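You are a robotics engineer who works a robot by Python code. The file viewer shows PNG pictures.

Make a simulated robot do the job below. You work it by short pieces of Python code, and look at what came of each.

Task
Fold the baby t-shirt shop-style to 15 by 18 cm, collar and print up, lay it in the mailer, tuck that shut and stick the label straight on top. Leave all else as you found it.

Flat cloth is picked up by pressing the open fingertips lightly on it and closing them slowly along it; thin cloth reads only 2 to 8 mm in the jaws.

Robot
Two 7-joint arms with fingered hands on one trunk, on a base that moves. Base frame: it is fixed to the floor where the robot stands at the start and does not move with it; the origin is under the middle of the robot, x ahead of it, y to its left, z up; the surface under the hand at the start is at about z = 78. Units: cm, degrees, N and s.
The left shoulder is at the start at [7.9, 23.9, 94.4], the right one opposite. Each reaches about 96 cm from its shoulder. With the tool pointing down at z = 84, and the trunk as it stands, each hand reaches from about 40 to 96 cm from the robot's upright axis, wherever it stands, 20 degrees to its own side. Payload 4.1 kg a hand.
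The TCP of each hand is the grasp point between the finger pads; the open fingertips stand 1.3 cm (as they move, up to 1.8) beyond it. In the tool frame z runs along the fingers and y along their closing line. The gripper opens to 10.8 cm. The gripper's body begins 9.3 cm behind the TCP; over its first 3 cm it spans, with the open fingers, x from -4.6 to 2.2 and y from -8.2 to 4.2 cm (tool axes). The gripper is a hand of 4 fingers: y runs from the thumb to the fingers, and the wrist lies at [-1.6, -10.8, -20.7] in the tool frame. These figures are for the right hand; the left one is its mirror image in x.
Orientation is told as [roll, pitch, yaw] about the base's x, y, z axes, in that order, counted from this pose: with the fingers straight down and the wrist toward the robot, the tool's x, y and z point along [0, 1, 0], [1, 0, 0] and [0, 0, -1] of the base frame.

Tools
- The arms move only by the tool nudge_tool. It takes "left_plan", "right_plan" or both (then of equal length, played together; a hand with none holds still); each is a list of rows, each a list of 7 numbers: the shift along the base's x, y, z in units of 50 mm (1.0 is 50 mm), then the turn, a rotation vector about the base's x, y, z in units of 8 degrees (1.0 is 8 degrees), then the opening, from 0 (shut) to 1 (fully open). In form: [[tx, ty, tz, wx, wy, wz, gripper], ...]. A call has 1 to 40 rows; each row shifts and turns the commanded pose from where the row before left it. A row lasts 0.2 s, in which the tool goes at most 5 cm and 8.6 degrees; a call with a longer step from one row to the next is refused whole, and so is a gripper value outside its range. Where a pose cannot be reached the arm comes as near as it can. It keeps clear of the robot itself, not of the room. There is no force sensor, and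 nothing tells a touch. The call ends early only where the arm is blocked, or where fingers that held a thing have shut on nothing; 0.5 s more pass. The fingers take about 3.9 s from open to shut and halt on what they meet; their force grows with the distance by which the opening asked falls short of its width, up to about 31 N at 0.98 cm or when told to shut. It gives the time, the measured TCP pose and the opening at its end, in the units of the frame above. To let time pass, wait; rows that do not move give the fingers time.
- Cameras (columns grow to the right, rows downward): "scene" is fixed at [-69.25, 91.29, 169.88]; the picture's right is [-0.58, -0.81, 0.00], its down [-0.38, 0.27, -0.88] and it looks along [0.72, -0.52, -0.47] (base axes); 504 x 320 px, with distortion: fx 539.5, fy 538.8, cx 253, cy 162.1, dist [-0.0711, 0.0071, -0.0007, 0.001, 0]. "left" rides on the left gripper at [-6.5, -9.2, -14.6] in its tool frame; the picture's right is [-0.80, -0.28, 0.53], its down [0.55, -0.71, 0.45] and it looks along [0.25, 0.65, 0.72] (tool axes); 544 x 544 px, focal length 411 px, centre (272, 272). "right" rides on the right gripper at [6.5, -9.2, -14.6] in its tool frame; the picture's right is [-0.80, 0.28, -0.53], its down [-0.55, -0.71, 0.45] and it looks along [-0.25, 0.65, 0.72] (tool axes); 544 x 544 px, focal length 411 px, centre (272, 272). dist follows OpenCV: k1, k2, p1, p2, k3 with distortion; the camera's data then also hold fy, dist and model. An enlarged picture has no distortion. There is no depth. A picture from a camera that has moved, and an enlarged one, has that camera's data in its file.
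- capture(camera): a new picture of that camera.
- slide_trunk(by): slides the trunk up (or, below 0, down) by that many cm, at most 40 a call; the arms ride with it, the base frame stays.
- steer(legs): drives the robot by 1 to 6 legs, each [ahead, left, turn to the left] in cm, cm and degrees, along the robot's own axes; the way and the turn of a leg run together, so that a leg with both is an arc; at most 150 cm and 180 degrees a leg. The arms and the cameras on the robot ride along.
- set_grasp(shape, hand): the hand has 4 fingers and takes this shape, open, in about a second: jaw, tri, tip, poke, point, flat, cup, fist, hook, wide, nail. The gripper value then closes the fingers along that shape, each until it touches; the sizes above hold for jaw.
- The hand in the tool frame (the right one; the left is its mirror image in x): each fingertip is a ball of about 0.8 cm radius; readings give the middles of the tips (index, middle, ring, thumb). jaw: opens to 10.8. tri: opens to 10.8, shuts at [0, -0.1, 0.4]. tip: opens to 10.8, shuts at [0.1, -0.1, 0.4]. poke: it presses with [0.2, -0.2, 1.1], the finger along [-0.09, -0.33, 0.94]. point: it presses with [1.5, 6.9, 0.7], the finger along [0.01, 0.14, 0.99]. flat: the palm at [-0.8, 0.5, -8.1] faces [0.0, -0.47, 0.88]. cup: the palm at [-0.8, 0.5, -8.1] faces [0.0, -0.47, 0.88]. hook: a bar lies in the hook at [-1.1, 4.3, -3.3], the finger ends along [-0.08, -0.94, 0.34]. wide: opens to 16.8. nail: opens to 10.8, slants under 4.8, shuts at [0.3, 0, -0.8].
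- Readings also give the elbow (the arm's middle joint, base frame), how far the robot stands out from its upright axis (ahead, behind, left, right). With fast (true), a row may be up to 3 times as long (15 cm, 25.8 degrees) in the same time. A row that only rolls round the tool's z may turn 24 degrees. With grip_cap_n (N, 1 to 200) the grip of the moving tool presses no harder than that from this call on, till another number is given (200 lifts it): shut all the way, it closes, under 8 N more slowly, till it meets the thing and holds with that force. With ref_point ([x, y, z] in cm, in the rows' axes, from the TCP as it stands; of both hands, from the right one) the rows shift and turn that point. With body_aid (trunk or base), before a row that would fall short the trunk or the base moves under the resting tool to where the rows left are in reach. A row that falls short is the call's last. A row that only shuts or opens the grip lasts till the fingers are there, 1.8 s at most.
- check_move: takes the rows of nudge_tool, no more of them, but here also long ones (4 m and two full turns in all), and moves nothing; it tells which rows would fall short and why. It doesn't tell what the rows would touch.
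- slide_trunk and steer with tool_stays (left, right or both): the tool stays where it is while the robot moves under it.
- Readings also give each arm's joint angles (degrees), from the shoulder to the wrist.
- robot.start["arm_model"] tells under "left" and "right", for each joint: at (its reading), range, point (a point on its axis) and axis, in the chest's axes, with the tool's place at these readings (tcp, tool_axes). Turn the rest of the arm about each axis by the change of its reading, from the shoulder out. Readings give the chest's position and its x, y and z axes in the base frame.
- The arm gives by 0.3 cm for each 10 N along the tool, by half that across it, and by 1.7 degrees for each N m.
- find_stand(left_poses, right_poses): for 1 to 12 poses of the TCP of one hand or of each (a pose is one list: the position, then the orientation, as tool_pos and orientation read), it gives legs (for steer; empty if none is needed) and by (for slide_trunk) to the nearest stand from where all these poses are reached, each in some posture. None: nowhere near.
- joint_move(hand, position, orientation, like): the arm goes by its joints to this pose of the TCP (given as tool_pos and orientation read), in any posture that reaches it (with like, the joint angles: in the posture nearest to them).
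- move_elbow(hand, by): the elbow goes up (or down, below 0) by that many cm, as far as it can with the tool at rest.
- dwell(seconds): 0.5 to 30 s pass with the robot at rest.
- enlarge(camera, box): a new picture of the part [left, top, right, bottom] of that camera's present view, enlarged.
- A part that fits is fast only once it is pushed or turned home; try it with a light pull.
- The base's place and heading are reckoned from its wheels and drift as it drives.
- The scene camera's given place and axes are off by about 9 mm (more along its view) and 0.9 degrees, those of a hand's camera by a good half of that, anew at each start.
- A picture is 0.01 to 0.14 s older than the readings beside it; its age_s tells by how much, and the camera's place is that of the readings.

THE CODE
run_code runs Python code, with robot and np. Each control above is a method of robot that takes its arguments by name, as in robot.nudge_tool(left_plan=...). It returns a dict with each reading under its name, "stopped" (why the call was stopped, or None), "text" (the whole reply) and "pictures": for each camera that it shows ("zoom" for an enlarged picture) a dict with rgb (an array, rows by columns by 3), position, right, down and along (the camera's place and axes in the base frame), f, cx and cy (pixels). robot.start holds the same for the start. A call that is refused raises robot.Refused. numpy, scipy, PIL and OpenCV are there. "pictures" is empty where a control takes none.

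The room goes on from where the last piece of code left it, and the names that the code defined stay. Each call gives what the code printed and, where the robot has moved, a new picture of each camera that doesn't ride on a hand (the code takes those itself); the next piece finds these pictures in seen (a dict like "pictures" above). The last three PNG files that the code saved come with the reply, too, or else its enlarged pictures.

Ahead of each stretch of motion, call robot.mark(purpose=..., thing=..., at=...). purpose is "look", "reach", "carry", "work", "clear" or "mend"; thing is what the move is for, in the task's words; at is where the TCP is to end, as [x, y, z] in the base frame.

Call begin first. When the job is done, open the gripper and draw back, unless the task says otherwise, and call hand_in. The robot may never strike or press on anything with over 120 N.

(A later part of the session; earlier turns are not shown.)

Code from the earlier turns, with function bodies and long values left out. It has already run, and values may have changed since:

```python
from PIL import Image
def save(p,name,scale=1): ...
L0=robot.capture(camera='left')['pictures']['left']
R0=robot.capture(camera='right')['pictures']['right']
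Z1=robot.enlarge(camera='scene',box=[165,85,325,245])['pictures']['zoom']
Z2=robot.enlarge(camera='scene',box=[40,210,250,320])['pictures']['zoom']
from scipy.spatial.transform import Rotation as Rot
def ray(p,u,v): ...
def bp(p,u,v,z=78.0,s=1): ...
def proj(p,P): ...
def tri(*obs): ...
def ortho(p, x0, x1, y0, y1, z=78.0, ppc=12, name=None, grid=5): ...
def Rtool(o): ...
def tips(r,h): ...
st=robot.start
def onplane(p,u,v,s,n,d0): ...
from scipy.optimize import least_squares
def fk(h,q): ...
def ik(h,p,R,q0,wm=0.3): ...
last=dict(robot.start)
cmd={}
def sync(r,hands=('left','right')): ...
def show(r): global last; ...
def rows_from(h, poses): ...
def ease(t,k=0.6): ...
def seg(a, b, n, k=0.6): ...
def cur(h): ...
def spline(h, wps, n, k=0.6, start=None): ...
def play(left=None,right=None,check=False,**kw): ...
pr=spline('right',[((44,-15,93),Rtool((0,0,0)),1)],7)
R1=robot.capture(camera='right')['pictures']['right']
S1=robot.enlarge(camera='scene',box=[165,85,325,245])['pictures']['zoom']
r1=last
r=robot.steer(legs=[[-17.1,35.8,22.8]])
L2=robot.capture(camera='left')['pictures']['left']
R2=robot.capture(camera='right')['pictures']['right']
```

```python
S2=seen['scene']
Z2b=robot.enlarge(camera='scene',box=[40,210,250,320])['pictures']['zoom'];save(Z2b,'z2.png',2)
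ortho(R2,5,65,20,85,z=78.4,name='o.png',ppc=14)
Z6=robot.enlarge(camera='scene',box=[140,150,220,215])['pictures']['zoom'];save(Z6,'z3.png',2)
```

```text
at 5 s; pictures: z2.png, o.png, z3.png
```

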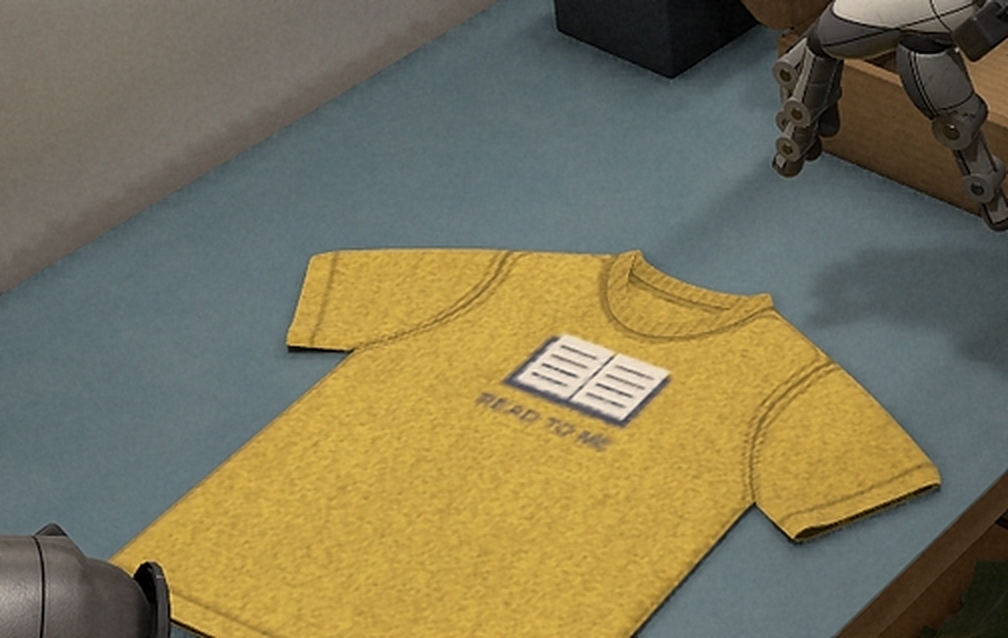

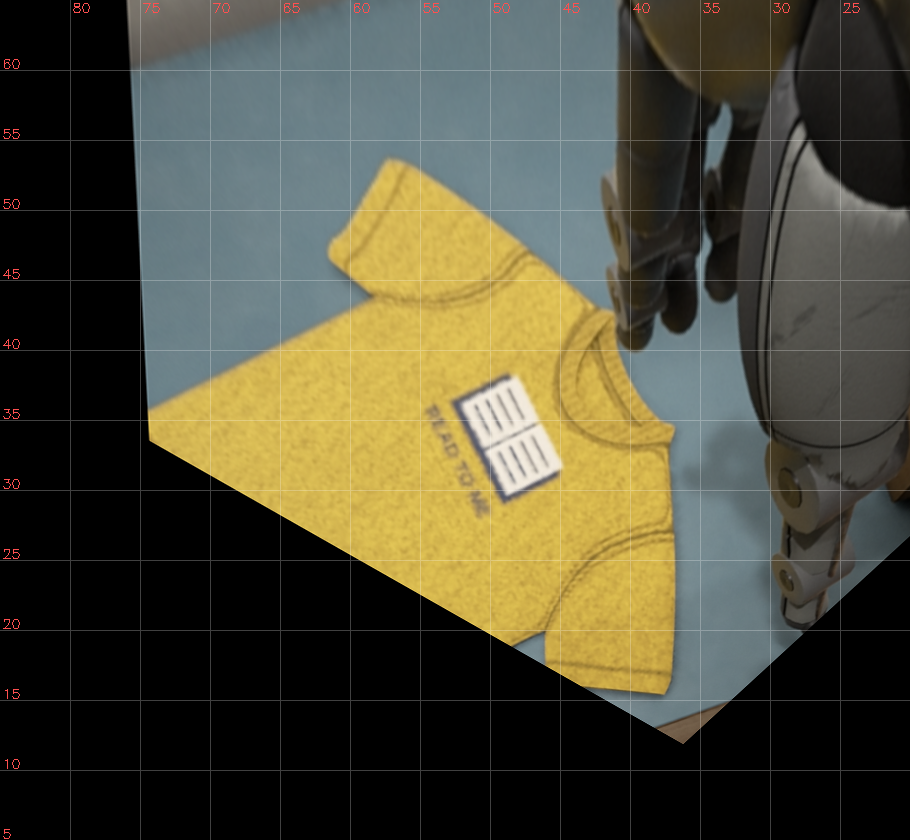

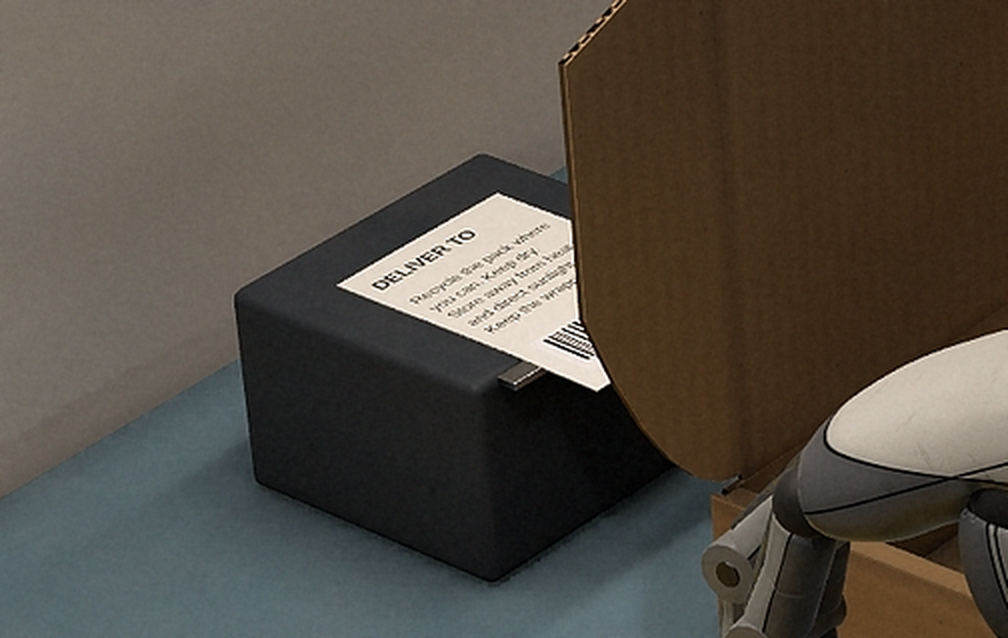

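```python
robot.mark(purpose='reach',thing='baby t-shirt',at=[18,40,80])
r=robot.slide_trunk(by=26);show(r);sync(r)
def chest():
    return np.array(last['chest position']),np.array(last['chest axes']).T
def ikb(h,p,R,q0=None,wm=0.3):
    c,A=chest();q0=np.array(last[h+'_joint angles']) if q0 is None else np.array(q0,float)
    return ik(h,A.T@(np.array(p)-c),A.T@R,q0,wm)
def fkb(h,q):
    c,A=chest();p,R,pts=fk(h,q);return c+A@p,A@R,c+pts@A.T
print(fkb('right',last['right_joint angles'])[0],fkb('left',last['left_joint angles'])[0])
def RB(f,l,z):
    x,y,hd=last['robot x, y, heading'];a=np.radians(hd);return np.array([x+f*np.cos(a)-l*np.sin(a),y+f*np.sin(a)+l*np.cos(a),z])
R3=robot.capture(camera='right')['pictures']['right'];save(R3,'r.png',1.5);r3=r
for P,o in ((RB(44,-14,104),(0,15,26)),(RB(42,-10,79),(0,0,26)),(RB(42,-10,79),(0,-25,26)),(RB(42,-10,118),(0,-45,26)),(RB(80,-10,79),(0,0,26)),(RB(68,-15,79),(0,0,110)),(RB(68,15,79),(0,0,110))):
    for q0 in (last['right_joint angles'],[50,45,-60,120,30,-70,60]):
        q,e,m=ikb('right',P,Rtool(o),q0);print(P,o,q.round(),round(e,2),round(m),fkb('right',q)[2][3])
```

```text
t 9.2 stopped None base [-24.23, 31.46, 23.8]
  left [2.84, 93.57, 122.38] [-0.1, 0.1, 23.8] w 10.76 q [24.0, 87.0, 17.9, 125.5, 87.4, -96.7, 40.8] elb [-34.4, 94.2, 121.5]
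  right [22.34, 35.52, 118.99] [0.0, -0.1, 23.8] w 10.8 q [94.9, 69.8, -50.5, 130.3, -93.4, 98.4, -98.9] elb [27.3, -0.1, 135.0]
[ 22.1   35.28 119.17] [  2.58  93.3  122.63]
[ 21.68  36.41 104.  ] (0, 15, 26) [103.  67. -90. 129. -97.  72. -97.] 0.0 15 [ 27.72   2.6  136.62]
[ 21.68  36.41 104.  ] (0, 15, 26) [  59.   49.  -40.  144.   75. -115.   91.] 2.77 0 [ 30.11   5.39 111.97]
[18.23 39.26 79.  ] (0, 0, 26) [  85.   35. -113.  131. -151.   81.  -51.] 0.01 13 [ 31.86  19.66 120.45]
[18.23 39.26 79.  ] (0, 0, 26) [ -7.   3. -40. 131. -22. -92.  28.] 0.0 13 [-9.78 11.87 81.87]
[18.23 39.26 79.  ] (0, -25, 26) [  97.   -6. -142.  129. -152.  106.   -1.] 0.01 5 [ 18.94  42.94 119.05]
[18.23 39.26 79.  ] (0, -25, 26) [-13.  20. -52. 127. -46. -63.  56.] 0.0 17 [-9.95  0.03 83.93]
[ 18.23  39.26 118.  ] (0, -45, 26) [ 170.   16. -123.  144. -116.   71.  -16.] 6.29 0 [ -6.03  30.02 159.15]
[ 18.23  39.26 118.  ] (0, -45, 26) [  39.  -23.  -43.  144.  -61. -112.    1.] 5.73 0 [ 3.29 38.57 93.6 ]
[53.   54.59 79.  ] (0, 0, 26) [  79.   29.  -98.   50. -109.   37. -127.] 0.0 45 [ 30.85  22.68 116.14]
[53.   54.59 79.  ] (0, 0, 26) [ 58.  27. -68.  69.  33. -57.  62.] 0.0 50 [ 27.63  18.73 103.91]
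[44.04 45.18 79.  ] (0, 0, 110) [  96.   28. -143.   60. -155.  -42. -110.] 0.0 4 [ 30.41  25.47 125.54]
[44.04 45.18 79.  ] (0, 0, 110) [ 52.  40. -53.  80.  93. -63. -51.] 0.0 52 [ 28.21   8.86 104.95]
[31.93 72.63 79.  ] (0, 0, 110) [  97.   -5. -142.   36. -157.  -40.  -81.] 0.01 5 [ 19.15  42.82 119.58]
[31.93 72.63 79.  ] (0, 0, 110) [ 69.   9. -68.  58.  88. -51. -35.] 0.0 32 [ 24.45  31.9  107.1 ]
at 9 s; pictures: scene, r.png
```

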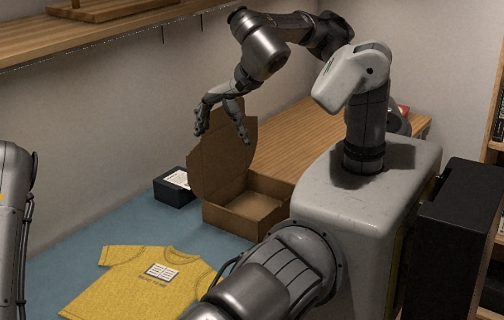

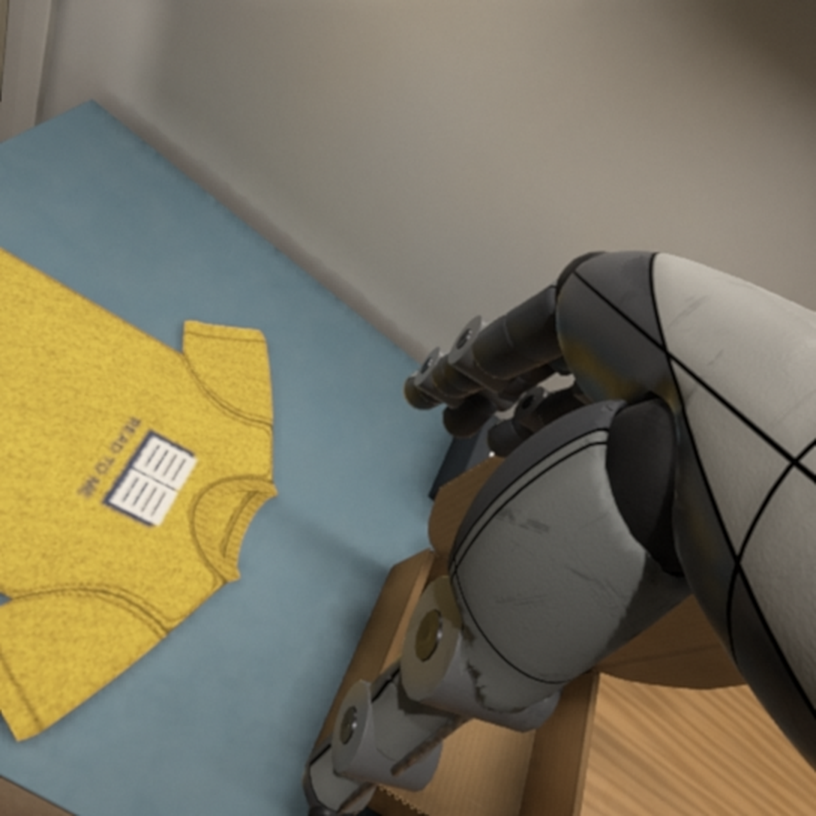

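```python
for P,o in ((RB(47,-12,97),(0,0,26)),(RB(47,-12,95),(0,-10,26)),(RB(46,-12,92),(0,-10,26)),(RB(50,-10,120),(0,-20,26)),(RB(53,-10,120),(0,-30,26)),(RB(53,-10,120),(0,0,26))):
    for q0 in ([50,45,-60,120,30,-70,60],[20,20,-50,130,0,-90,40],[90,70,-70,130,70,-70,70]):
        q,e,m=ikb('right',P,Rtool(o),q0);print(P,o,q.round(),round(e,2),round(m),fkb('right',q)[2][3])
pl=spline('left',[(RB(50,22,97),Rtool((0,0,26)),0.5)],14)
play(left=pl,check=True)
```

```text
[23.62 39.45 97.  ] (0, 0, 26) [  41.   37.  -49.  144.   28. -115.   76.] 2.55 0 [24.26  6.91 98.75]
[23.62 39.45 97.  ] (0, 0, 26) [  41.   37.  -49.  144.   28. -115.   76.] 2.55 0 [24.26  6.91 98.75]
[23.62 39.45 97.  ] (0, 0, 26) [  41.   37.  -49.  144.   28. -115.   76.] 2.55 0 [24.26  6.91 98.75]
[23.62 39.45 95.  ] (0, -10, 26) [  11.  -10.  -28.  141.  -26. -110.   10.] 0.01 3 [-2.49 24.25 83.96]
[23.62 39.45 95.  ] (0, -10, 26) [  11.  -10.  -28.  141.  -26. -110.   10.] 0.01 3 [-2.49 24.25 83.96]
[23.62 39.45 95.  ] (0, -10, 26) [  11.  -10.  -28.  141.  -26. -110.   10.] 0.01 3 [-2.49 24.25 83.96]
[22.7  39.04 92.  ] (0, -10, 26) [   5.   -7.  -32.  141.  -26. -104.   14.] 0.01 3 [-4.95 20.65 82.77]
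[22.7  39.04 92.  ] (0, -10, 26) [   5.   -7.  -32.  141.  -26. -104.   14.] 0.01 3 [-4.95 20.65 82.77]
[22.7  39.04 92.  ] (0, -10, 26) [   5.   -7.  -32.  141.  -26. -104.   14.] 0.01 3 [-4.95 20.65 82.77]
[ 25.55  42.49 120.  ] (0, -20, 26) [  81.   49.  -47.  144.   56. -115.   92.] 3.9 0 [ 32.08  10.55 124.67]
[ 25.55  42.49 120.  ] (0, -20, 26) [  47.  -23.  -13.  136.  -40. -115.   -4.] 6.73 0 [ 7.16 40.19 97.  ]
[ 25.55  42.49 120.  ] (0, -20, 26) [  81.   49.  -47.  144.   56. -115.   92.] 3.9 0 [ 32.08  10.55 124.67]
[ 28.3  43.7 120. ] (0, -30, 26) [  72.   45.  -48.  144.   30. -115.   82.] 3.42 0 [ 32.01  11.49 117.61]
[ 28.3  43.7 120. ] (0, -30, 26) [  51.  -23.  -10.  137.  -38. -115.   -6.] 1.53 0 [ 8.21 41.04 98.63]
[ 28.3  43.7 120. ] (0, -30, 26) [  72.   45.  -48.  144.   30. -115.   82.] 3.42 0 [ 32.01  11.49 117.61]
[ 28.3  43.7 120. ] (0, 0, 26) [117.  67. -87. 137.  82. -77.  96.] 0.01 7 [ 24.64   3.62 143.21]
[ 28.3  43.7 120. ] (0, 0, 26) [117.  67. -87. 137.  82. -77.  96.] 0.01 7 [ 24.64   3.62 143.21]
[ 28.3  43.7 120. ] (0, 0, 26) [117.  67. -87. 137.  82. -77.  96.] 0.01 7 [ 24.64   3.62 143.21]
left hand would fall short: row 8, 9, 10, 11, 12, 13 (row 8: joint 4, 6 at its end (1 is at the shoulder); short by 3.3 cm and 0.0 degrees; another posture of the arm reaches the last pose; with body_aid the robot looks for a place from which the rows are in reach)
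left fingertips at the last pose, as now bent (base frame): [[18.5, 73.5, 96.7], [17.7, 75.3, 96.7], [16.9, 76.9, 97.1], [6.8, 69.6, 96.9]]
at 9 s; pictures: scene
```

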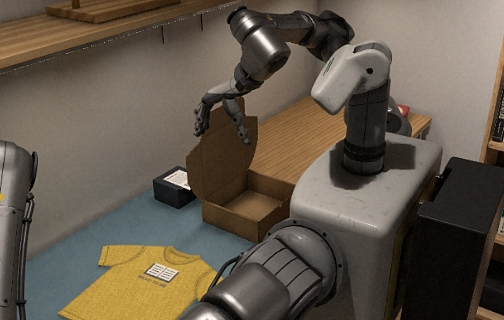

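```python
def margin(h,f,l,z,o,zc,seeds=([50,45,-60,110,30,-70,60],[100,65,-85,120,80,-70,90])):
    best=(-99,None)
    for q0 in seeds:
        q,e,m=ik(h,np.array([f-0.5,l,z-zc]),Rtool(o),np.array(q0,float))
        sc=m if e<0.1 else -e
        if sc>best[0]:best=(sc,q)
    return best
fs=[46,50,54,58,62,70,80,86,90,94]
print(fs)
for zc in (110,120):
  for z,pit in ((79,0),(79,-20),(95,0),(95,-20),(108,-20),(120,-20),(120,-40)):
    print(zc,z,pit,[round(margin('right',f,-11,z,(0,pit,3),zc)[0]) for f in fs])
```

```text
[46, 50, 54, 58, 62, 70, 80, 86, 90, 94]
110 79 0 [0, 4, 10, 17, 24, 39, 53, 50, 35, -2]
110 79 -20 [5, 9, 14, 20, 25, 36, 55, 50, 47, 38]
110 95 0 [-4, -1, 3, 10, 18, 34, 50, 51, 45, -2]
110 95 -20 [-1, 0, 0, 3, 10, 25, 46, 55, 56, 50]
110 108 -20 [-8, -4, -1, 3, 10, 24, 46, 53, 56, 51]
110 120 -20 [-2, 0, 5, 11, 17, 31, 48, 51, 53, 33]
110 120 -40 [-8, -5, -2, 1, 7, 22, 42, 54, 58, 56]
120 79 0 [16, 16, 21, 27, 34, 49, 51, 42, -1, -4]
120 79 -20 [17, 21, 26, 31, 36, 49, 48, 44, 38, -1]
120 95 0 [-2, 0, 6, 13, 20, 36, 52, 54, 42, -2]
120 95 -20 [0, 5, 10, 15, 16, 30, 51, 55, 50, 45]
120 108 -20 [-2, -1, -1, 2, 9, 24, 45, 54, 58, 51]
120 120 -20 [-7, -4, -1, 3, 10, 25, 47, 53, 55, 50]
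120 120 -40 [-4, -1, 2, 7, 5, 19, 40, 54, 59, 54]
at 9 s; pictures: none, as the robot has not moved
```

```python
r=robot.steer(legs=[[-13,0,0]]);show(r);sync(r)
R4=robot.capture(camera='right')['pictures']['right'];save(R4,'r.png',1.5);r4=r
L4=robot.capture(camera='left')['pictures']['left'];save(L4,'l.png',1.5)
Z7=robot.enlarge(camera='scene',box=[40,210,250,320])['pictures']['zoom'];save(Z7,'z2.png',2)
for P,o in ((RB(59,-10,95),(0,0,26)),(RB(58,-10,92),(0,0,26))):
    for q0 in ([50,45,-60,120,30,-70,60],[20,20,-50,130,0,-90,40]):
        q,e,m=ikb('right',P,Rtool(o),q0);print(P,o,q.round(),round(e,2),round(m),fkb('right',q)[2][3])
```

```text
t 11.2 stopped None base [-35.85, 26.71, 23.5]
  left [-8.54, 88.36, 122.33] [-0.1, 0.2, 23.7] w 10.76 q [24.2, 87.0, 17.6, 125.4, 87.3, -96.6, 40.8] elb [-45.9, 89.1, 121.6]
  right [10.76, 30.31, 119.06] [0.0, -0.1, 23.6] w 10.8 q [95.0, 69.7, -50.6, 130.1, -93.4, 98.5, -99.0] elb [15.5, -5.3, 135.0]
[22.24 41.07 95.  ] (0, 0, 26) [ 78.  54. -89. 129.  40. -77.  99.] 0.0 15 [ 20.     1.84 121.36]
[22.24 41.07 95.  ] (0, 0, 26) [ 78.  54. -89. 129.  40. -77.  99.] 0.0 15 [ 20.     1.84 121.37]
[21.33 40.67 92.  ] (0, 0, 26) [ 73.  52. -89. 129.  35. -79. 100.] 0.0 15 [ 19.8    1.63 118.3 ]
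[21.33 40.67 92.  ] (0, 0, 26) [ 73.  52. -89. 129.  35. -79. 100.] 0.0 15 [ 19.8    1.62 118.3 ]
at 11 s; pictures: scene, r.png, l.png, z2.png
```

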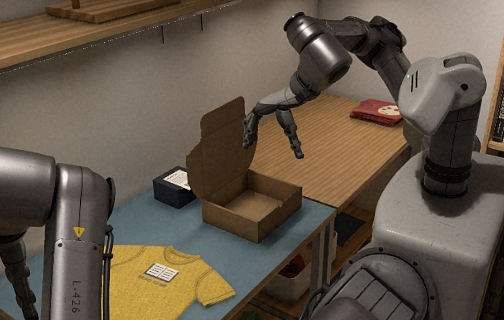

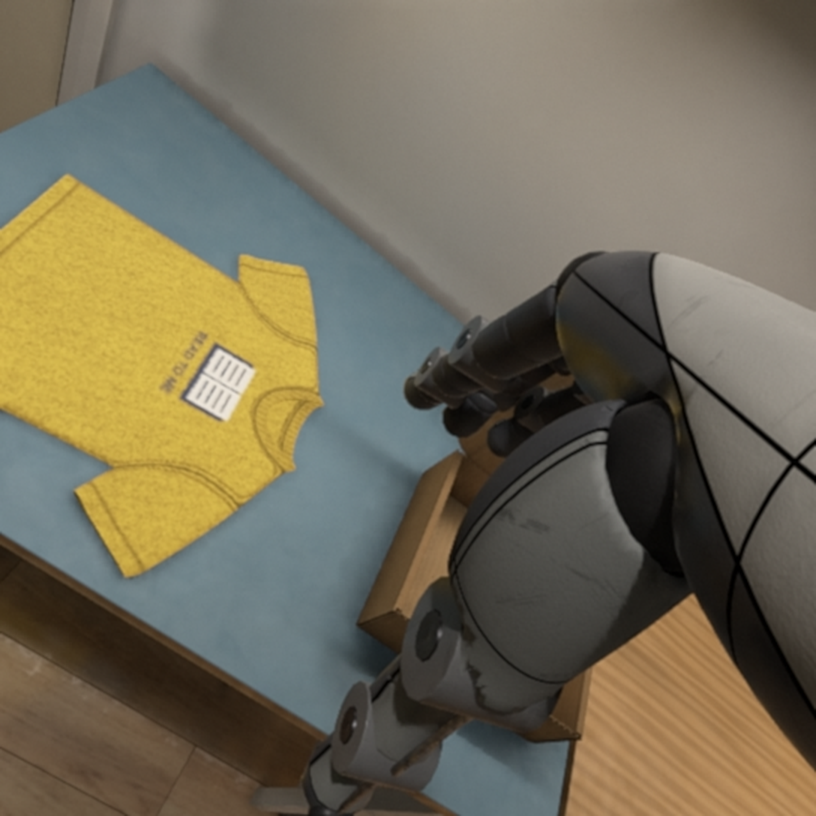

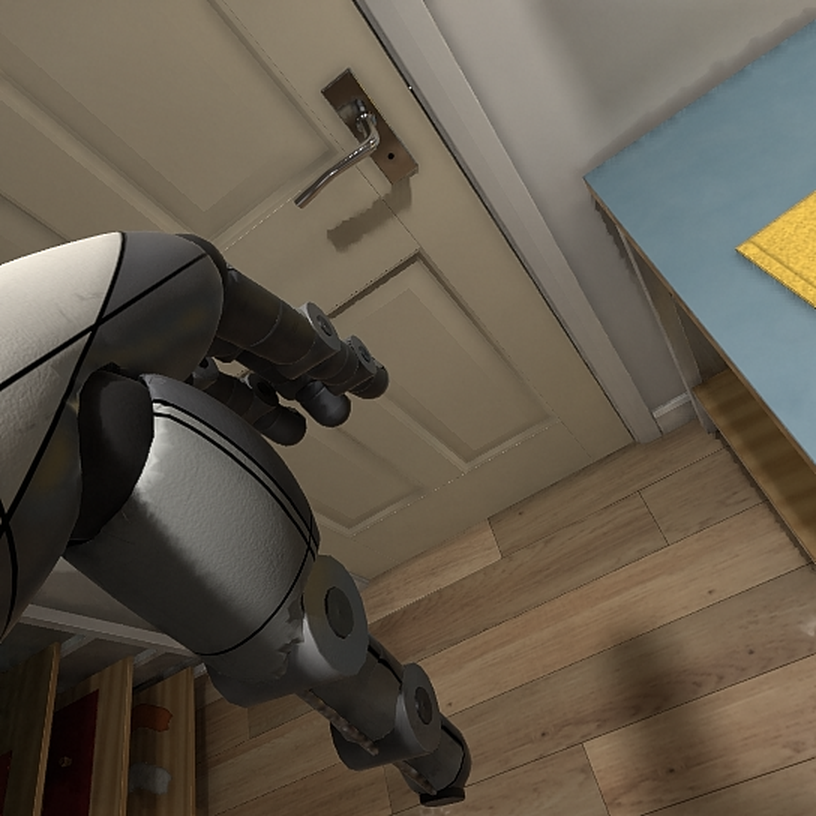

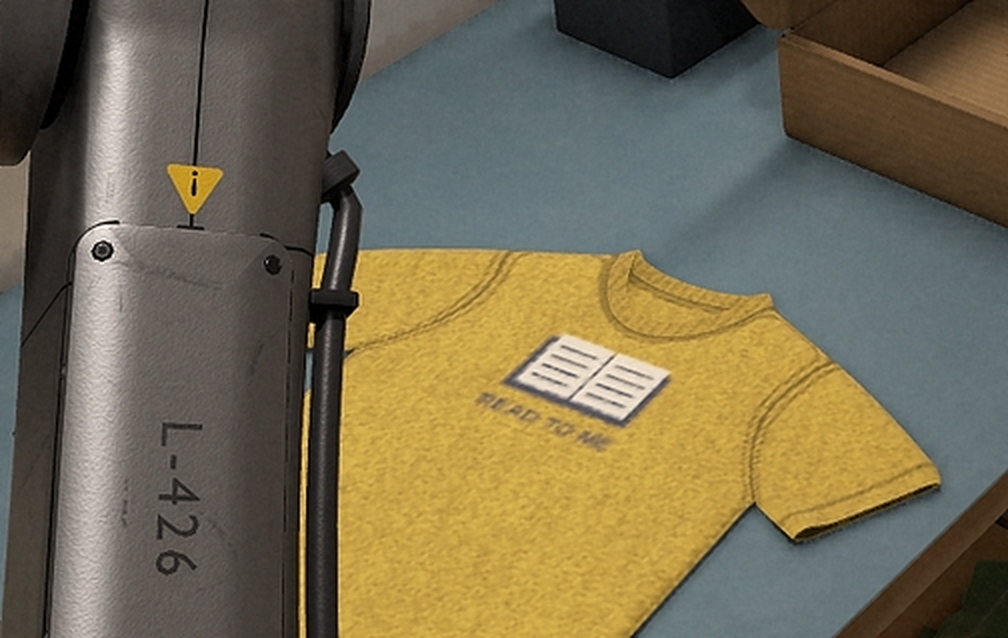

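```python
Z8=robot.enlarge(camera='scene',box=[180,150,320,250])['pictures']['zoom'];save(Z8,'z1.png',2)
S4=seen['scene']
P=RB(56,-14,97)
q,e,m=ikb('right',P,Rtool((0,0,26)),[70,52,-80,129,35,-79,90]);print(q,e,m)
robot.mark(purpose='reach',thing='baby t-shirt',at=list(map(float,P)))
try:
    r=robot.joint_move(hand='right',position=list(map(float,P)),orientation=[0,0,26],like=list(map(float,q)));show(r);sync(r)
except robot.Refused as ex: print('refused',ex)
R5=robot.capture(camera='right')['pictures']['right'];save(R5,'r.png',1.5);r5=last
pl=spline('left',[(RB(60,24,95),Rtool((0,0,26)),0.5)],14)
play(left=pl,check=True)
```

```text
[ 77.37  61.78 -87.78 136.78  40.42 -77.63  98.89] 0.005027091623179674 7.215639909969639
t 15.4 stopped None base [-35.84, 26.71, 23.5]
  left [-8.59, 88.32, 122.41] [-0.1, 0.1, 23.7] w 10.76 q [24.1, 87.0, 17.8, 125.5, 87.5, -96.7, 40.9] elb [-45.9, 89.1, 121.6]
  right [21.07, 36.16, 96.97] [0.0, -0.2, 25.8] w 10.8 q [78.0, 62.3, -88.7, 137.6, 39.8, -77.6, 99.9] elb [18.6, -3.3, 123.5]
every row is in reach
left fingertips at the last pose, as now bent (base frame): [[15.4, 74.4, 94.7], [14.7, 76.1, 94.7], [13.9, 77.7, 95.1], [3.7, 70.5, 94.9]]
at 15 s; pictures: scene, z1.png, r.png
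```

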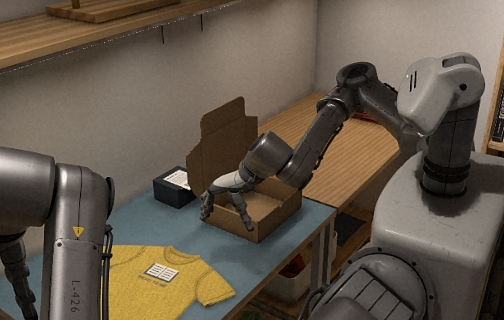

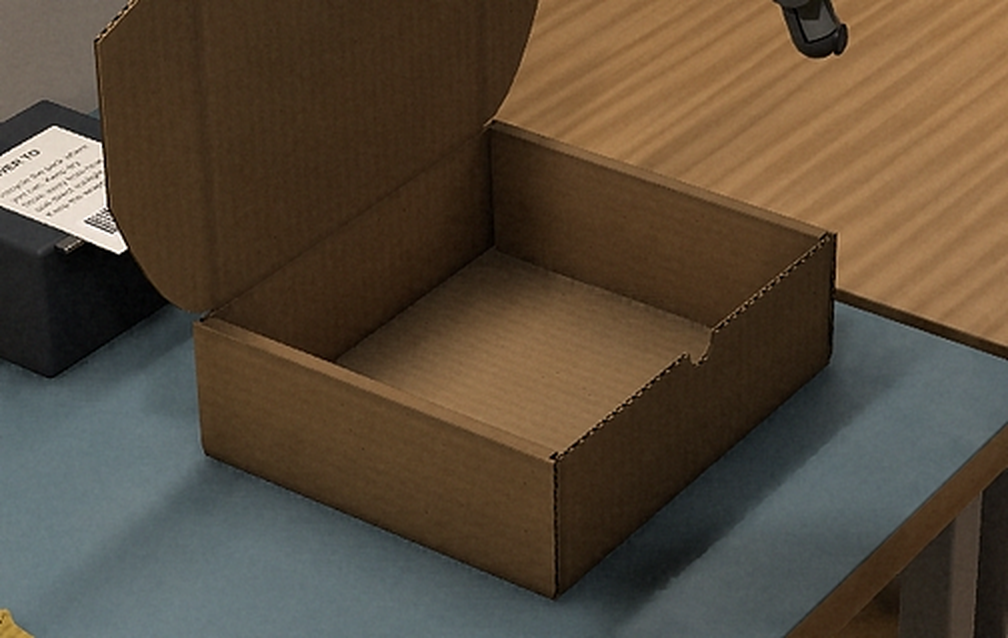

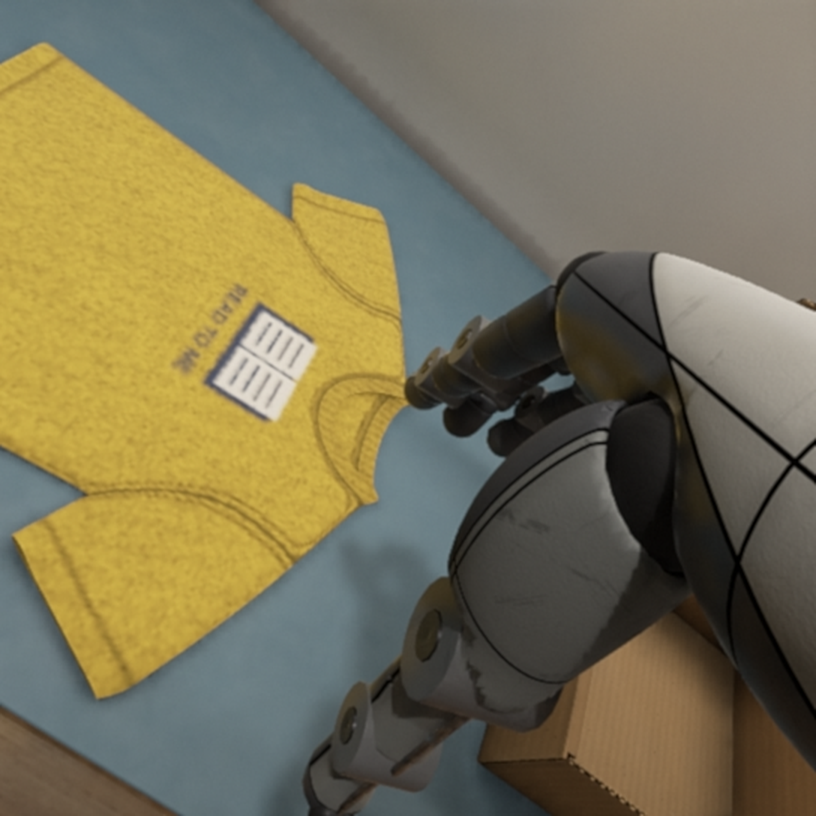

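```python
pl=spline('left',[(RB(61,23,95),Rtool((0,0,26)),0.35)],14)
robot.mark(purpose='reach',thing='baby t-shirt',at=list(map(float,RB(61,23,95))))
r=play(left=pl);r6=r
print(r['left_fingertips'])
L6=robot.capture(camera='left')['pictures']['left'];save(L6,'l.png',1.5)
Z9=robot.enlarge(camera='scene',box=[0,160,260,320])['pictures']['zoom'];save(Z9,'z2.png',2)
```

```text
t 19.3 stopped None base [-35.84, 26.71, 23.5]
  left [10.84, 72.03, 95.12] [0.0, -0.1, 25.9] w 3.59 q [39.4, 52.7, -40.9, 127.6, 34.9, -92.1, 65.8] elb [-27.6, 84.9, 104.3]
  right [21.13, 36.17, 96.98] [-0.1, -0.2, 25.9] w 10.8 q [78.1, 62.2, -88.7, 137.6, 39.9, -77.7, 99.9] elb [18.6, -3.2, 123.5]
[[-0.8, 2.7, 0.48], [0.97, 2.71, 0.35], [2.69, 2.73, 0.05], [0.24, -2.7, 0.32]]
at 19 s; pictures: scene, l.png, z2.png
```

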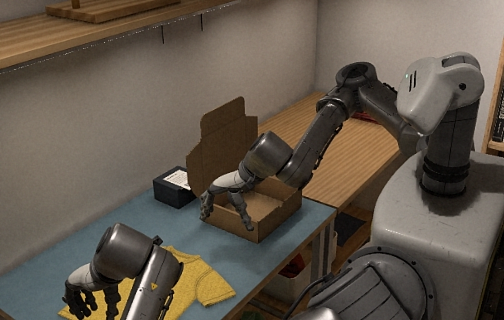

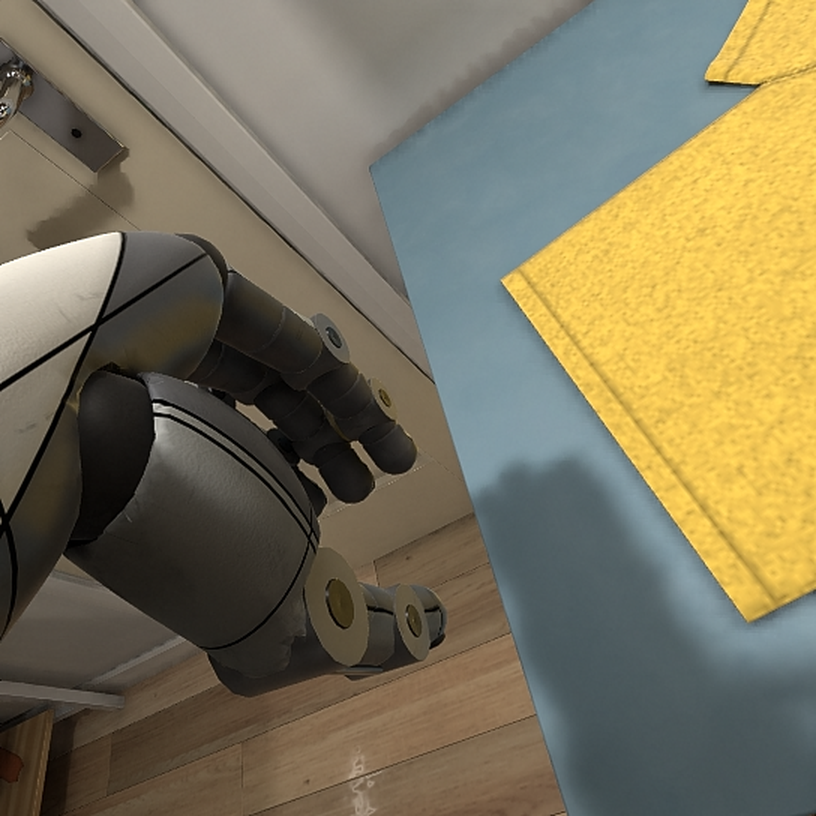

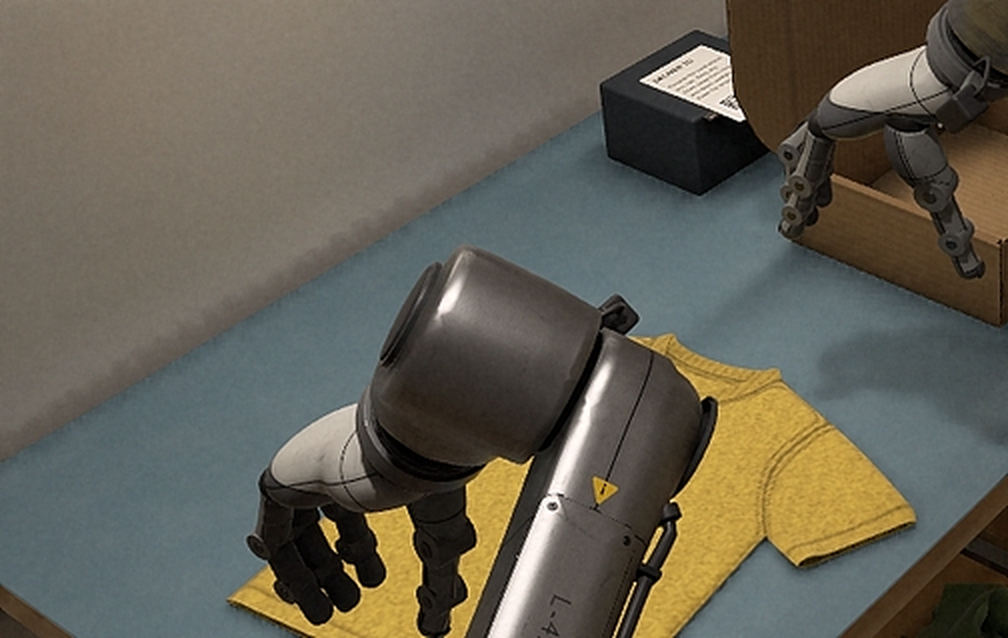

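```python
V={'Z1':(Z1,2,'s',None),'Z2':(Z2,2,'s',None),'Z2b':(Z2b,2,'s',None),'Z6':(Z6,2,'s',None),'Z8':(Z8,2,'s',None),'S1':(S1,2,'s',None),'Z9':(Z9,2,'s',None),
 'L0':(L0,1.5,'l',0),'R0':(R0,1.5,'r',0),'R1':(R1,1.5,'r',0),'L2':(L2,1.5,'l',1),'R2':(R2,1.5,'r',1),'R3':(R3,1.5,'r',1),
 'R4':(R4,1.5,'r',2),'L4':(L4,1.5,'l',2),'R5':(R5,1.5,'r',2),'L6':(L6,1.5,'l',2)}
OBS={'hemF':dict(Z2=(84,581),R4=(67,174),L4=(736,249),R5=(45,42),L6=(500,279)),
'fsl':dict(Z2b=(287,346),R2=(283,135),R3=(185,320),R4=(240,254),R5=(294,183),L6=(705,79)),
'farm':dict(Z2b=(354,349),R2=(281,175),R3=(183,353),R4=(238,281),R5=(292,220),L6=(758,85)),
'narm':dict(Z2b=(754,502),R2=(57,474),R3=(10,599),R4=(112,467),R5=(87,495)),
'nsl':dict(Z2b=(797,537),R4=(75,491),R5=(13,536)),
'nst':dict(Z2b=(940,481),R2=(76,706),R3=(19,741),R4=(127,577),R5=(98,698)),
'p1':dict(Z2b=(563,334),R2=(313,310),R3=(196,454),R4=(254,366),R5=(316,344)),
'p2':dict(Z2b=(670,373),R2=(270,391),R3=(158,525),R4=(228,420),R5=(277,421)),
'cn':dict(Z2b=(770,294),R2=(385,477),R3=(240,578),R4=(296,469),R5=(378,500)),
'cf':dict(Z2b=(637,250),R3=(277,492),R4=(324,403),L0=(757,714)),
'bflb':dict(Z8=(556,598),R2=(504,759),R4=(357,623),R5=(478,762)),
'bflt':dict(Z8=(556,461),R2=(612,752),R4=(398,610),R5=(571,757)),
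'bblt':dict(Z8=(195,322),R3=(432,549),R4=(462,451)),
'bfrt':dict(Z8=(836,235),R4=(580,738)),
'bbrt':dict(Z8=(494,120),R1=(43,117),R0=(147,453)),
'tfl':dict(L2=(562,38),R3=(92,100),R4=(150,64),L4=(584,178),L6=(370,167)),
'd1':dict(Z6=(492,581),L0=(752,337)),'d2':dict(Z6=(256,481),L0=(608,272)),
'lb1':dict(Z6=(337,282),L0=(630,180)),'lb2':dict(Z6=(498,193),L0=(724,74)),
'wing':dict(Z1=(553,126),R0=(688,157))}
ONT={'hemF':.35,'fsl':.35,'farm':.35,'narm':.35,'nsl':.35,'nst':.35,'p1':.4,'p2':.4,'cn':.35,'cf':.35,'bflb':0,'tfl':0,'d1':0,'d2':0}
FT=[('R0',tips(st,'right')[0],(421,392)),('R0',tips(st,'right')[1],(463,417)),('L0',tips(st,'left')[0],(371,381)),('L0',tips(st,'left')[1],(331,407)),
    ('L6',tips(r6,'left')[0],(396,453)),('L6',tips(r6,'left')[1],(352,481)),
    ('S1',tips(r1,'right')[3],(864,273),0),('S1',tips(r1,'right')[0],(747,227),0),('Z1',tips(st,'right')[3],(650,287),0),
    ('Z9',tips(r6,'right')[3],(967,266),2),('Z9',tips(r6,'right')[0],(790,228),2),('Z9',tips(r6,'left')[0],(370,574),2),('Z9',tips(r6,'left')[2],(318,611),2),('Z8',tips(r4,'right')[3],(818,37),2)]
def adj(p,c):
    A=np.array([p['right'],p['down'],p['along']]).T
    U,_,Vt=np.linalg.svd(A);A=U@Vt
    A2=A@Rot.from_rotvec(np.radians(c[3:6])).as_matrix()
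    q=dict(p);q['position']=np.array(p['position'])+A@c[:3];q['right'],q['down'],q['along']=A2.T;return q
def drift(P,d):
    # true point -> the frame the robot reckoned at that stand
    P=np.array(P,float);c=np.array([30,40,0.]);return Rot.from_euler('z',d[2],degrees=True).apply(P-c)+c+[d[0],d[1],0]
names=list(OBS)
def unpack(x): return {'s':x[:6],'l':x[6:12],'r':x[12:18]},{0:x[18:21],1:x[21:24],2:np.zeros(3),None:np.zeros(3)},x[24],x[25:].reshape(-1,3)
def res(x,verbose=False):
    C,D,zt,X=unpack(x);o=[]
    cams={k:adj(v[0],C[v[2]]) for k,v in V.items()}
    for i,n in enumerate(names):
        for k,uv in OBS[n].items():
            s=V[k][1];e=(proj(cams[k],drift(X[i],D[V[k][3]]))[0]+.5)*s-.5-uv;o+=list(e/1.5)
            if verbose and np.abs(e).max()>3:print(n,k,e)
        if n in ONT:o.append((X[i][2]-zt-ONT[n])/0.1)
    for f in FT:
        k=f[0];s=V[k][1];P=f[1]
        if len(f)>3 and f[3]==0:
            d=D[0];c=np.array([30,40,0.]);P=Rot.from_euler('z',-d[2],degrees=True).apply(P-c-[d[0],d[1],0])+c
        e=(proj(cams[k],P)[0]+.5)*s-.5-f[2];o+=list(e/3)
        if verbose:print('ft',k,e)
    o+=list(C['s'][:3]/1.0)+list(C['s'][3:]/0.7)
    for h in 'lr':o+=list(C[h][:3]/0.4)+list(C[h][3:]/0.45)
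    o+=list(D[0]/1.0)+list(D[1]/0.5)
    return np.array(o)
X0=np.array([tri(*[(V[k][0],*uv,V[k][1]) for k,uv in OBS[n].items()])[0] for n in names])
sol=least_squares(res,np.r_[np.zeros(24),78,X0.ravel()],loss='soft_l1')
C,D,zt,X=unpack(sol.x);res(sol.x,True);print(C,D,zt)
cov=np.linalg.inv(sol.jac.T@sol.jac);print('sd zt',cov[24,24]**.5)
PT=dict(zip(names,X))
for n in names:print(n,PT[n])
```

```text
p1 R3 [-0.19  4.19]
ft R0 [-0.19  0.61]
ft R0 [ 0.47 -0.03]
ft L0 [-2.55 -2.09]
ft L0 [0.38 0.83]
ft L6 [-0.17  0.28]
ft L6 [-0.31 -1.37]
ft S1 [0.33 0.31]
ft S1 [2.68 0.84]
ft Z1 [-2.24 -1.02]
ft Z9 [2.2 1.5]
ft Z9 [3.82 3.09]
ft Z9 [0.13 1.76]
ft Z9 [1.07 0.84]
ft Z8 [-1.32 -2.85]
{'s': array([ 1.13,  0.52, -1.88, -0.16, -1.2 ,  0.04]), 'l': array([ 0.28,  0.05, -0.4 ,  0.09,  0.53,  0.1 ]), 'r': array([ 0.33, -0.43, -0.11, -0.26,  0.1 , -0.6 ])} {0: array([-0.19, -0.28, -0.59]), 1: array([-0.18,  0.01, -0.02]), 2: array([0., 0., 0.]), None: array([0., 0., 0.])} 78.12097281044777
sd zt 0.15976805647778525
hemF [34.98 76.48 78.43]
fsl [47.06 61.48 78.56]
farm [44.55 58.46 78.42]
narm [20.41 46.04 78.44]
nsl [16.68 45.72 78.61]
nst [15.96 37.32 78.52]
p1 [38.83 48.24 78.52]
p2 [32.31 44.73 78.47]
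cn [35.27 36.65 78.44]
cf [43.61 41.04 78.44]
bflb [30.2  20.5  78.17]
bflt [30.55 20.22 85.35]
bblt [49.87 27.23 85.16]
bfrt [37.58 -1.24 85.98]
bbrt [57.49  5.12 85.52]
tfl [55.29 91.23 78.05]
d1 [59.56 30.38 78.14]
d2 [69.55 33.89 78.14]
lb1 [67.23 31.29 85.95]
lb2 [70.35 23.83 85.47]
wing [ 59.14   0.23 102.46]
at 19 s; pictures: none, as the robot has not moved
```

```python
def cap(h):
    p=robot.capture(camera=h)['pictures'][h];return adj(p,C[h[0]])
def zoom(cam,box):
    p=robot.enlarge(camera=cam,box=box)['pictures']['zoom'];return adj(p,C[cam[0]])
L6c=adj(L6,C['l']);R5c=adj(R5,C['r']);R4c=adj(R4,C['r'])
PT['hemN']=bp(L6c,749,623,78.45,1.5);print(PT['hemN'])
for a,b in(('hemF','hemN'),('farm','narm'),('fsl','nsl'),('cf','cn')):
    d=PT[a]-PT[b];print(a,b,np.linalg.norm(d),np.degrees(np.arctan2(d[1],d[0])),(PT[a]+PT[b])/2)
YAW=27.3
ef=np.array([np.cos(np.radians(YAW)),np.sin(np.radians(YAW)),0]);el=np.array([-ef[1],ef[0],0])
def W(f,l,z): return f*ef+l*el+np.array([0,0,z])
def iW(P): P=np.array(P);return np.array([P@ef,P@el,P[...,2]]).T
def RW(roll=0,pitch=0,yaw=0): return Rot.from_euler('z',YAW+yaw,degrees=True).as_matrix()@Rtool((roll,pitch,0))
def rotcam(p):
    A=np.array([ef,el,[0,0,1]]);q=dict(p)
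    for k in('position','right','down','along'):q[k]=A@np.array(p[k])
    return q
def orthoW(p,name=None,f0=20,f1=80,l0=5,l1=65,z=78.5,ppc=14,grid=5): return ortho(rotcam(p),f0,f1,l0,l1,z=z,ppc=ppc,name=name,grid=grid)
for n in PT:print(n,iW(PT[n]))
print('robot',iW([*last['robot x, y, heading'][:2],0]))
a=orthoW(L6c);b=orthoW(R5c);Image.fromarray(np.hstack([a,b])).save('o.png')
```

```text
[11.21 64.32 78.45]
hemF hemN 26.705650841119496 27.09797573025565 [23.1  70.4  78.44]
farm narm 27.146208682403888 27.24182403052908 [32.48 52.25 78.43]
fsl nsl 34.21441795319277 27.412886071942424 [31.87 53.6  78.58]
cf cn 9.427214818300289 27.766841241154676 [39.44 38.85 78.44]
hemF [66.16 51.92 78.43]
fsl [70.01 33.05 78.56]
farm [66.4  31.52 78.42]
narm [39.25 31.55 78.44]
nsl [35.8  32.98 78.61]
nst [31.3  25.85 78.52]
p1 [56.63 25.05 78.52]
p2 [49.23 24.93 78.47]
cn [48.15 16.39 78.44]
cf [57.58 16.47 78.44]
bflb [36.24  4.36 78.17]
bflt [36.42  3.96 85.35]
bblt [56.8   1.32 85.16]
bfrt [ 32.82 -18.34  85.98]
bbrt [ 53.43 -21.82  85.52]
tfl [90.97 55.71 78.05]
d1 [66.86 -0.32 78.14]
d2 [77.34 -1.78 78.14]
lb1 [74.1  -3.03 85.95]
lb2 [ 73.44 -11.09  85.47]
wing [ 52.66 -26.92 102.46]
hemN [39.46 52.01 78.45]
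robot [-19.6   40.17   0.  ]
at 19 s; pictures: o.png
```

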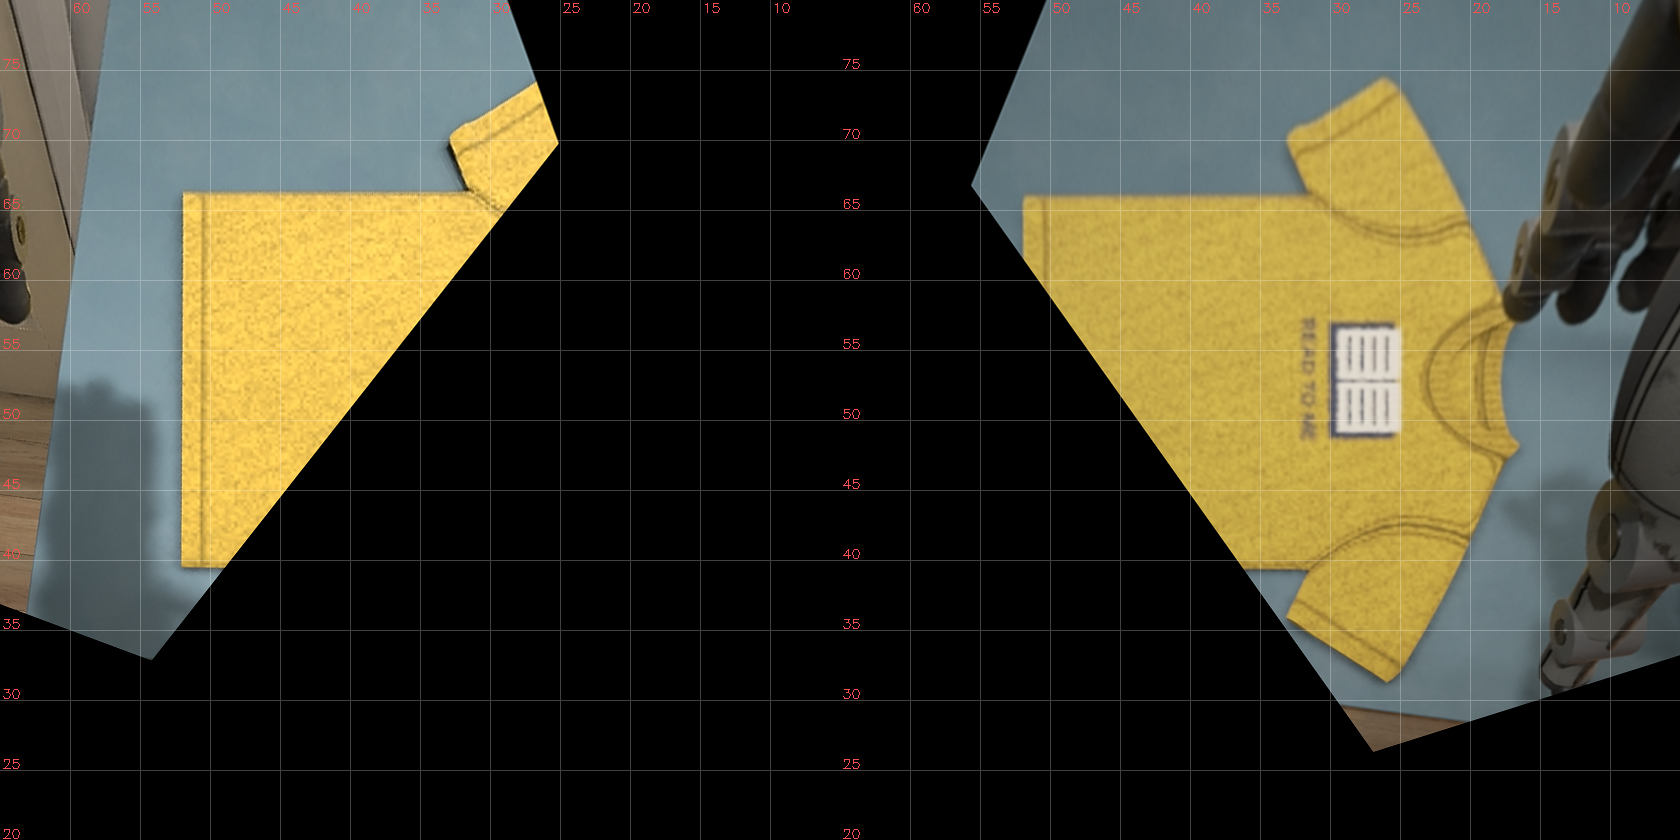

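```python
def pw(h):
    r=last;R=Rtool(r[h+'_orientation'])
    print(h,'W',iW(r[h+'_tool_pos']),'cmd',iW(cmd[h]['p']),'w',r[h+'_grip_width'],'tips',r[h+'_fingertips']);print('   tipsW',iW(tips(r,h)).round(2).tolist())
gl=(W(41.0,50.2,80.2),RW(0,-5),0.30);gr=(W(35.8,26.0,80.2),RW(0,-2),0.40)
pl=spline('left',[(W(41.2,50.8,84),RW(0,-5),0.30),gl],13);pr=spline('right',[(W(35.8,26,84),RW(0,-2),0.42),gr],13)
robot.mark(purpose='reach',thing='baby t-shirt',at=list(map(float,gr[0])))
rr=robot.check_move(left_plan=rows_from('left',pl),right_plan=rows_from('right',pr));print(rr['text'][:300])
if 'every row' in rr['text']:
    play(left=pl,right=pr);pw('left');pw('right')
    L7=cap('left');R7=cap('right');save(L7,'l.png',1.5);save(R7,'r.png',1.5);r7=last
```

```text
every row is in reach
left fingertips at the last pose, as now bent (base frame): [[16.1, 63.8, 80.1], [15.3, 65.4, 80.1], [14.5, 66.9, 80.5], [10.9, 62.3, 79.8]]
right fingertips at the last pose, as now bent (base frame): [[24.9, 43.2, 80.0], [25.9, 41.6, 80.0], [26.7, 39.9, 80.4], [14.8, 36.1, 79
t 23.0 stopped None base [-35.84, 26.71, 23.5]
  left [13.28, 63.25, 80.31] [-0.1, -4.7, 27.4] w 3.2 q [31.9, 38.0, -58.0, 116.3, 6.7, -84.1, 74.7] elb [-26.4, 77.8, 94.9]
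  right [19.94, 39.57, 80.18] [0.1, -1.4, 27.5] w 4.49 q [62.7, 48.2, -97.6, 121.9, 16.6, -72.9, 104.7] elb [18.3, 1.3, 111.0]
left W [40.81 50.11 80.31] cmd [41.  50.2 80.2] w 3.2 tips [[-0.8, 2.45, 0.37], [1.0, 2.36, 0.38], [2.73, 2.48, -0.02], [0.23, -2.53, 0.26]]
   tipsW [[43.28, 49.32, 80.14], [43.19, 51.12, 80.12], [43.28, 52.85, 80.53], [38.31, 50.34, 79.84]]
right W [35.87 26.02 80.18] cmd [35.8 26.  80.2] w 4.49 tips [[0.81, 2.88, 0.4], [-0.95, 2.95, 0.43], [-2.72, 3.02, -0.01], [-0.22, -2.98, 0.3]]
   tipsW [[38.75, 26.84, 79.85], [38.83, 25.08, 79.82], [38.9, 23.31, 80.26], [32.9, 25.79, 79.81]]
at 23 s; pictures: scene, l.png, r.png
```

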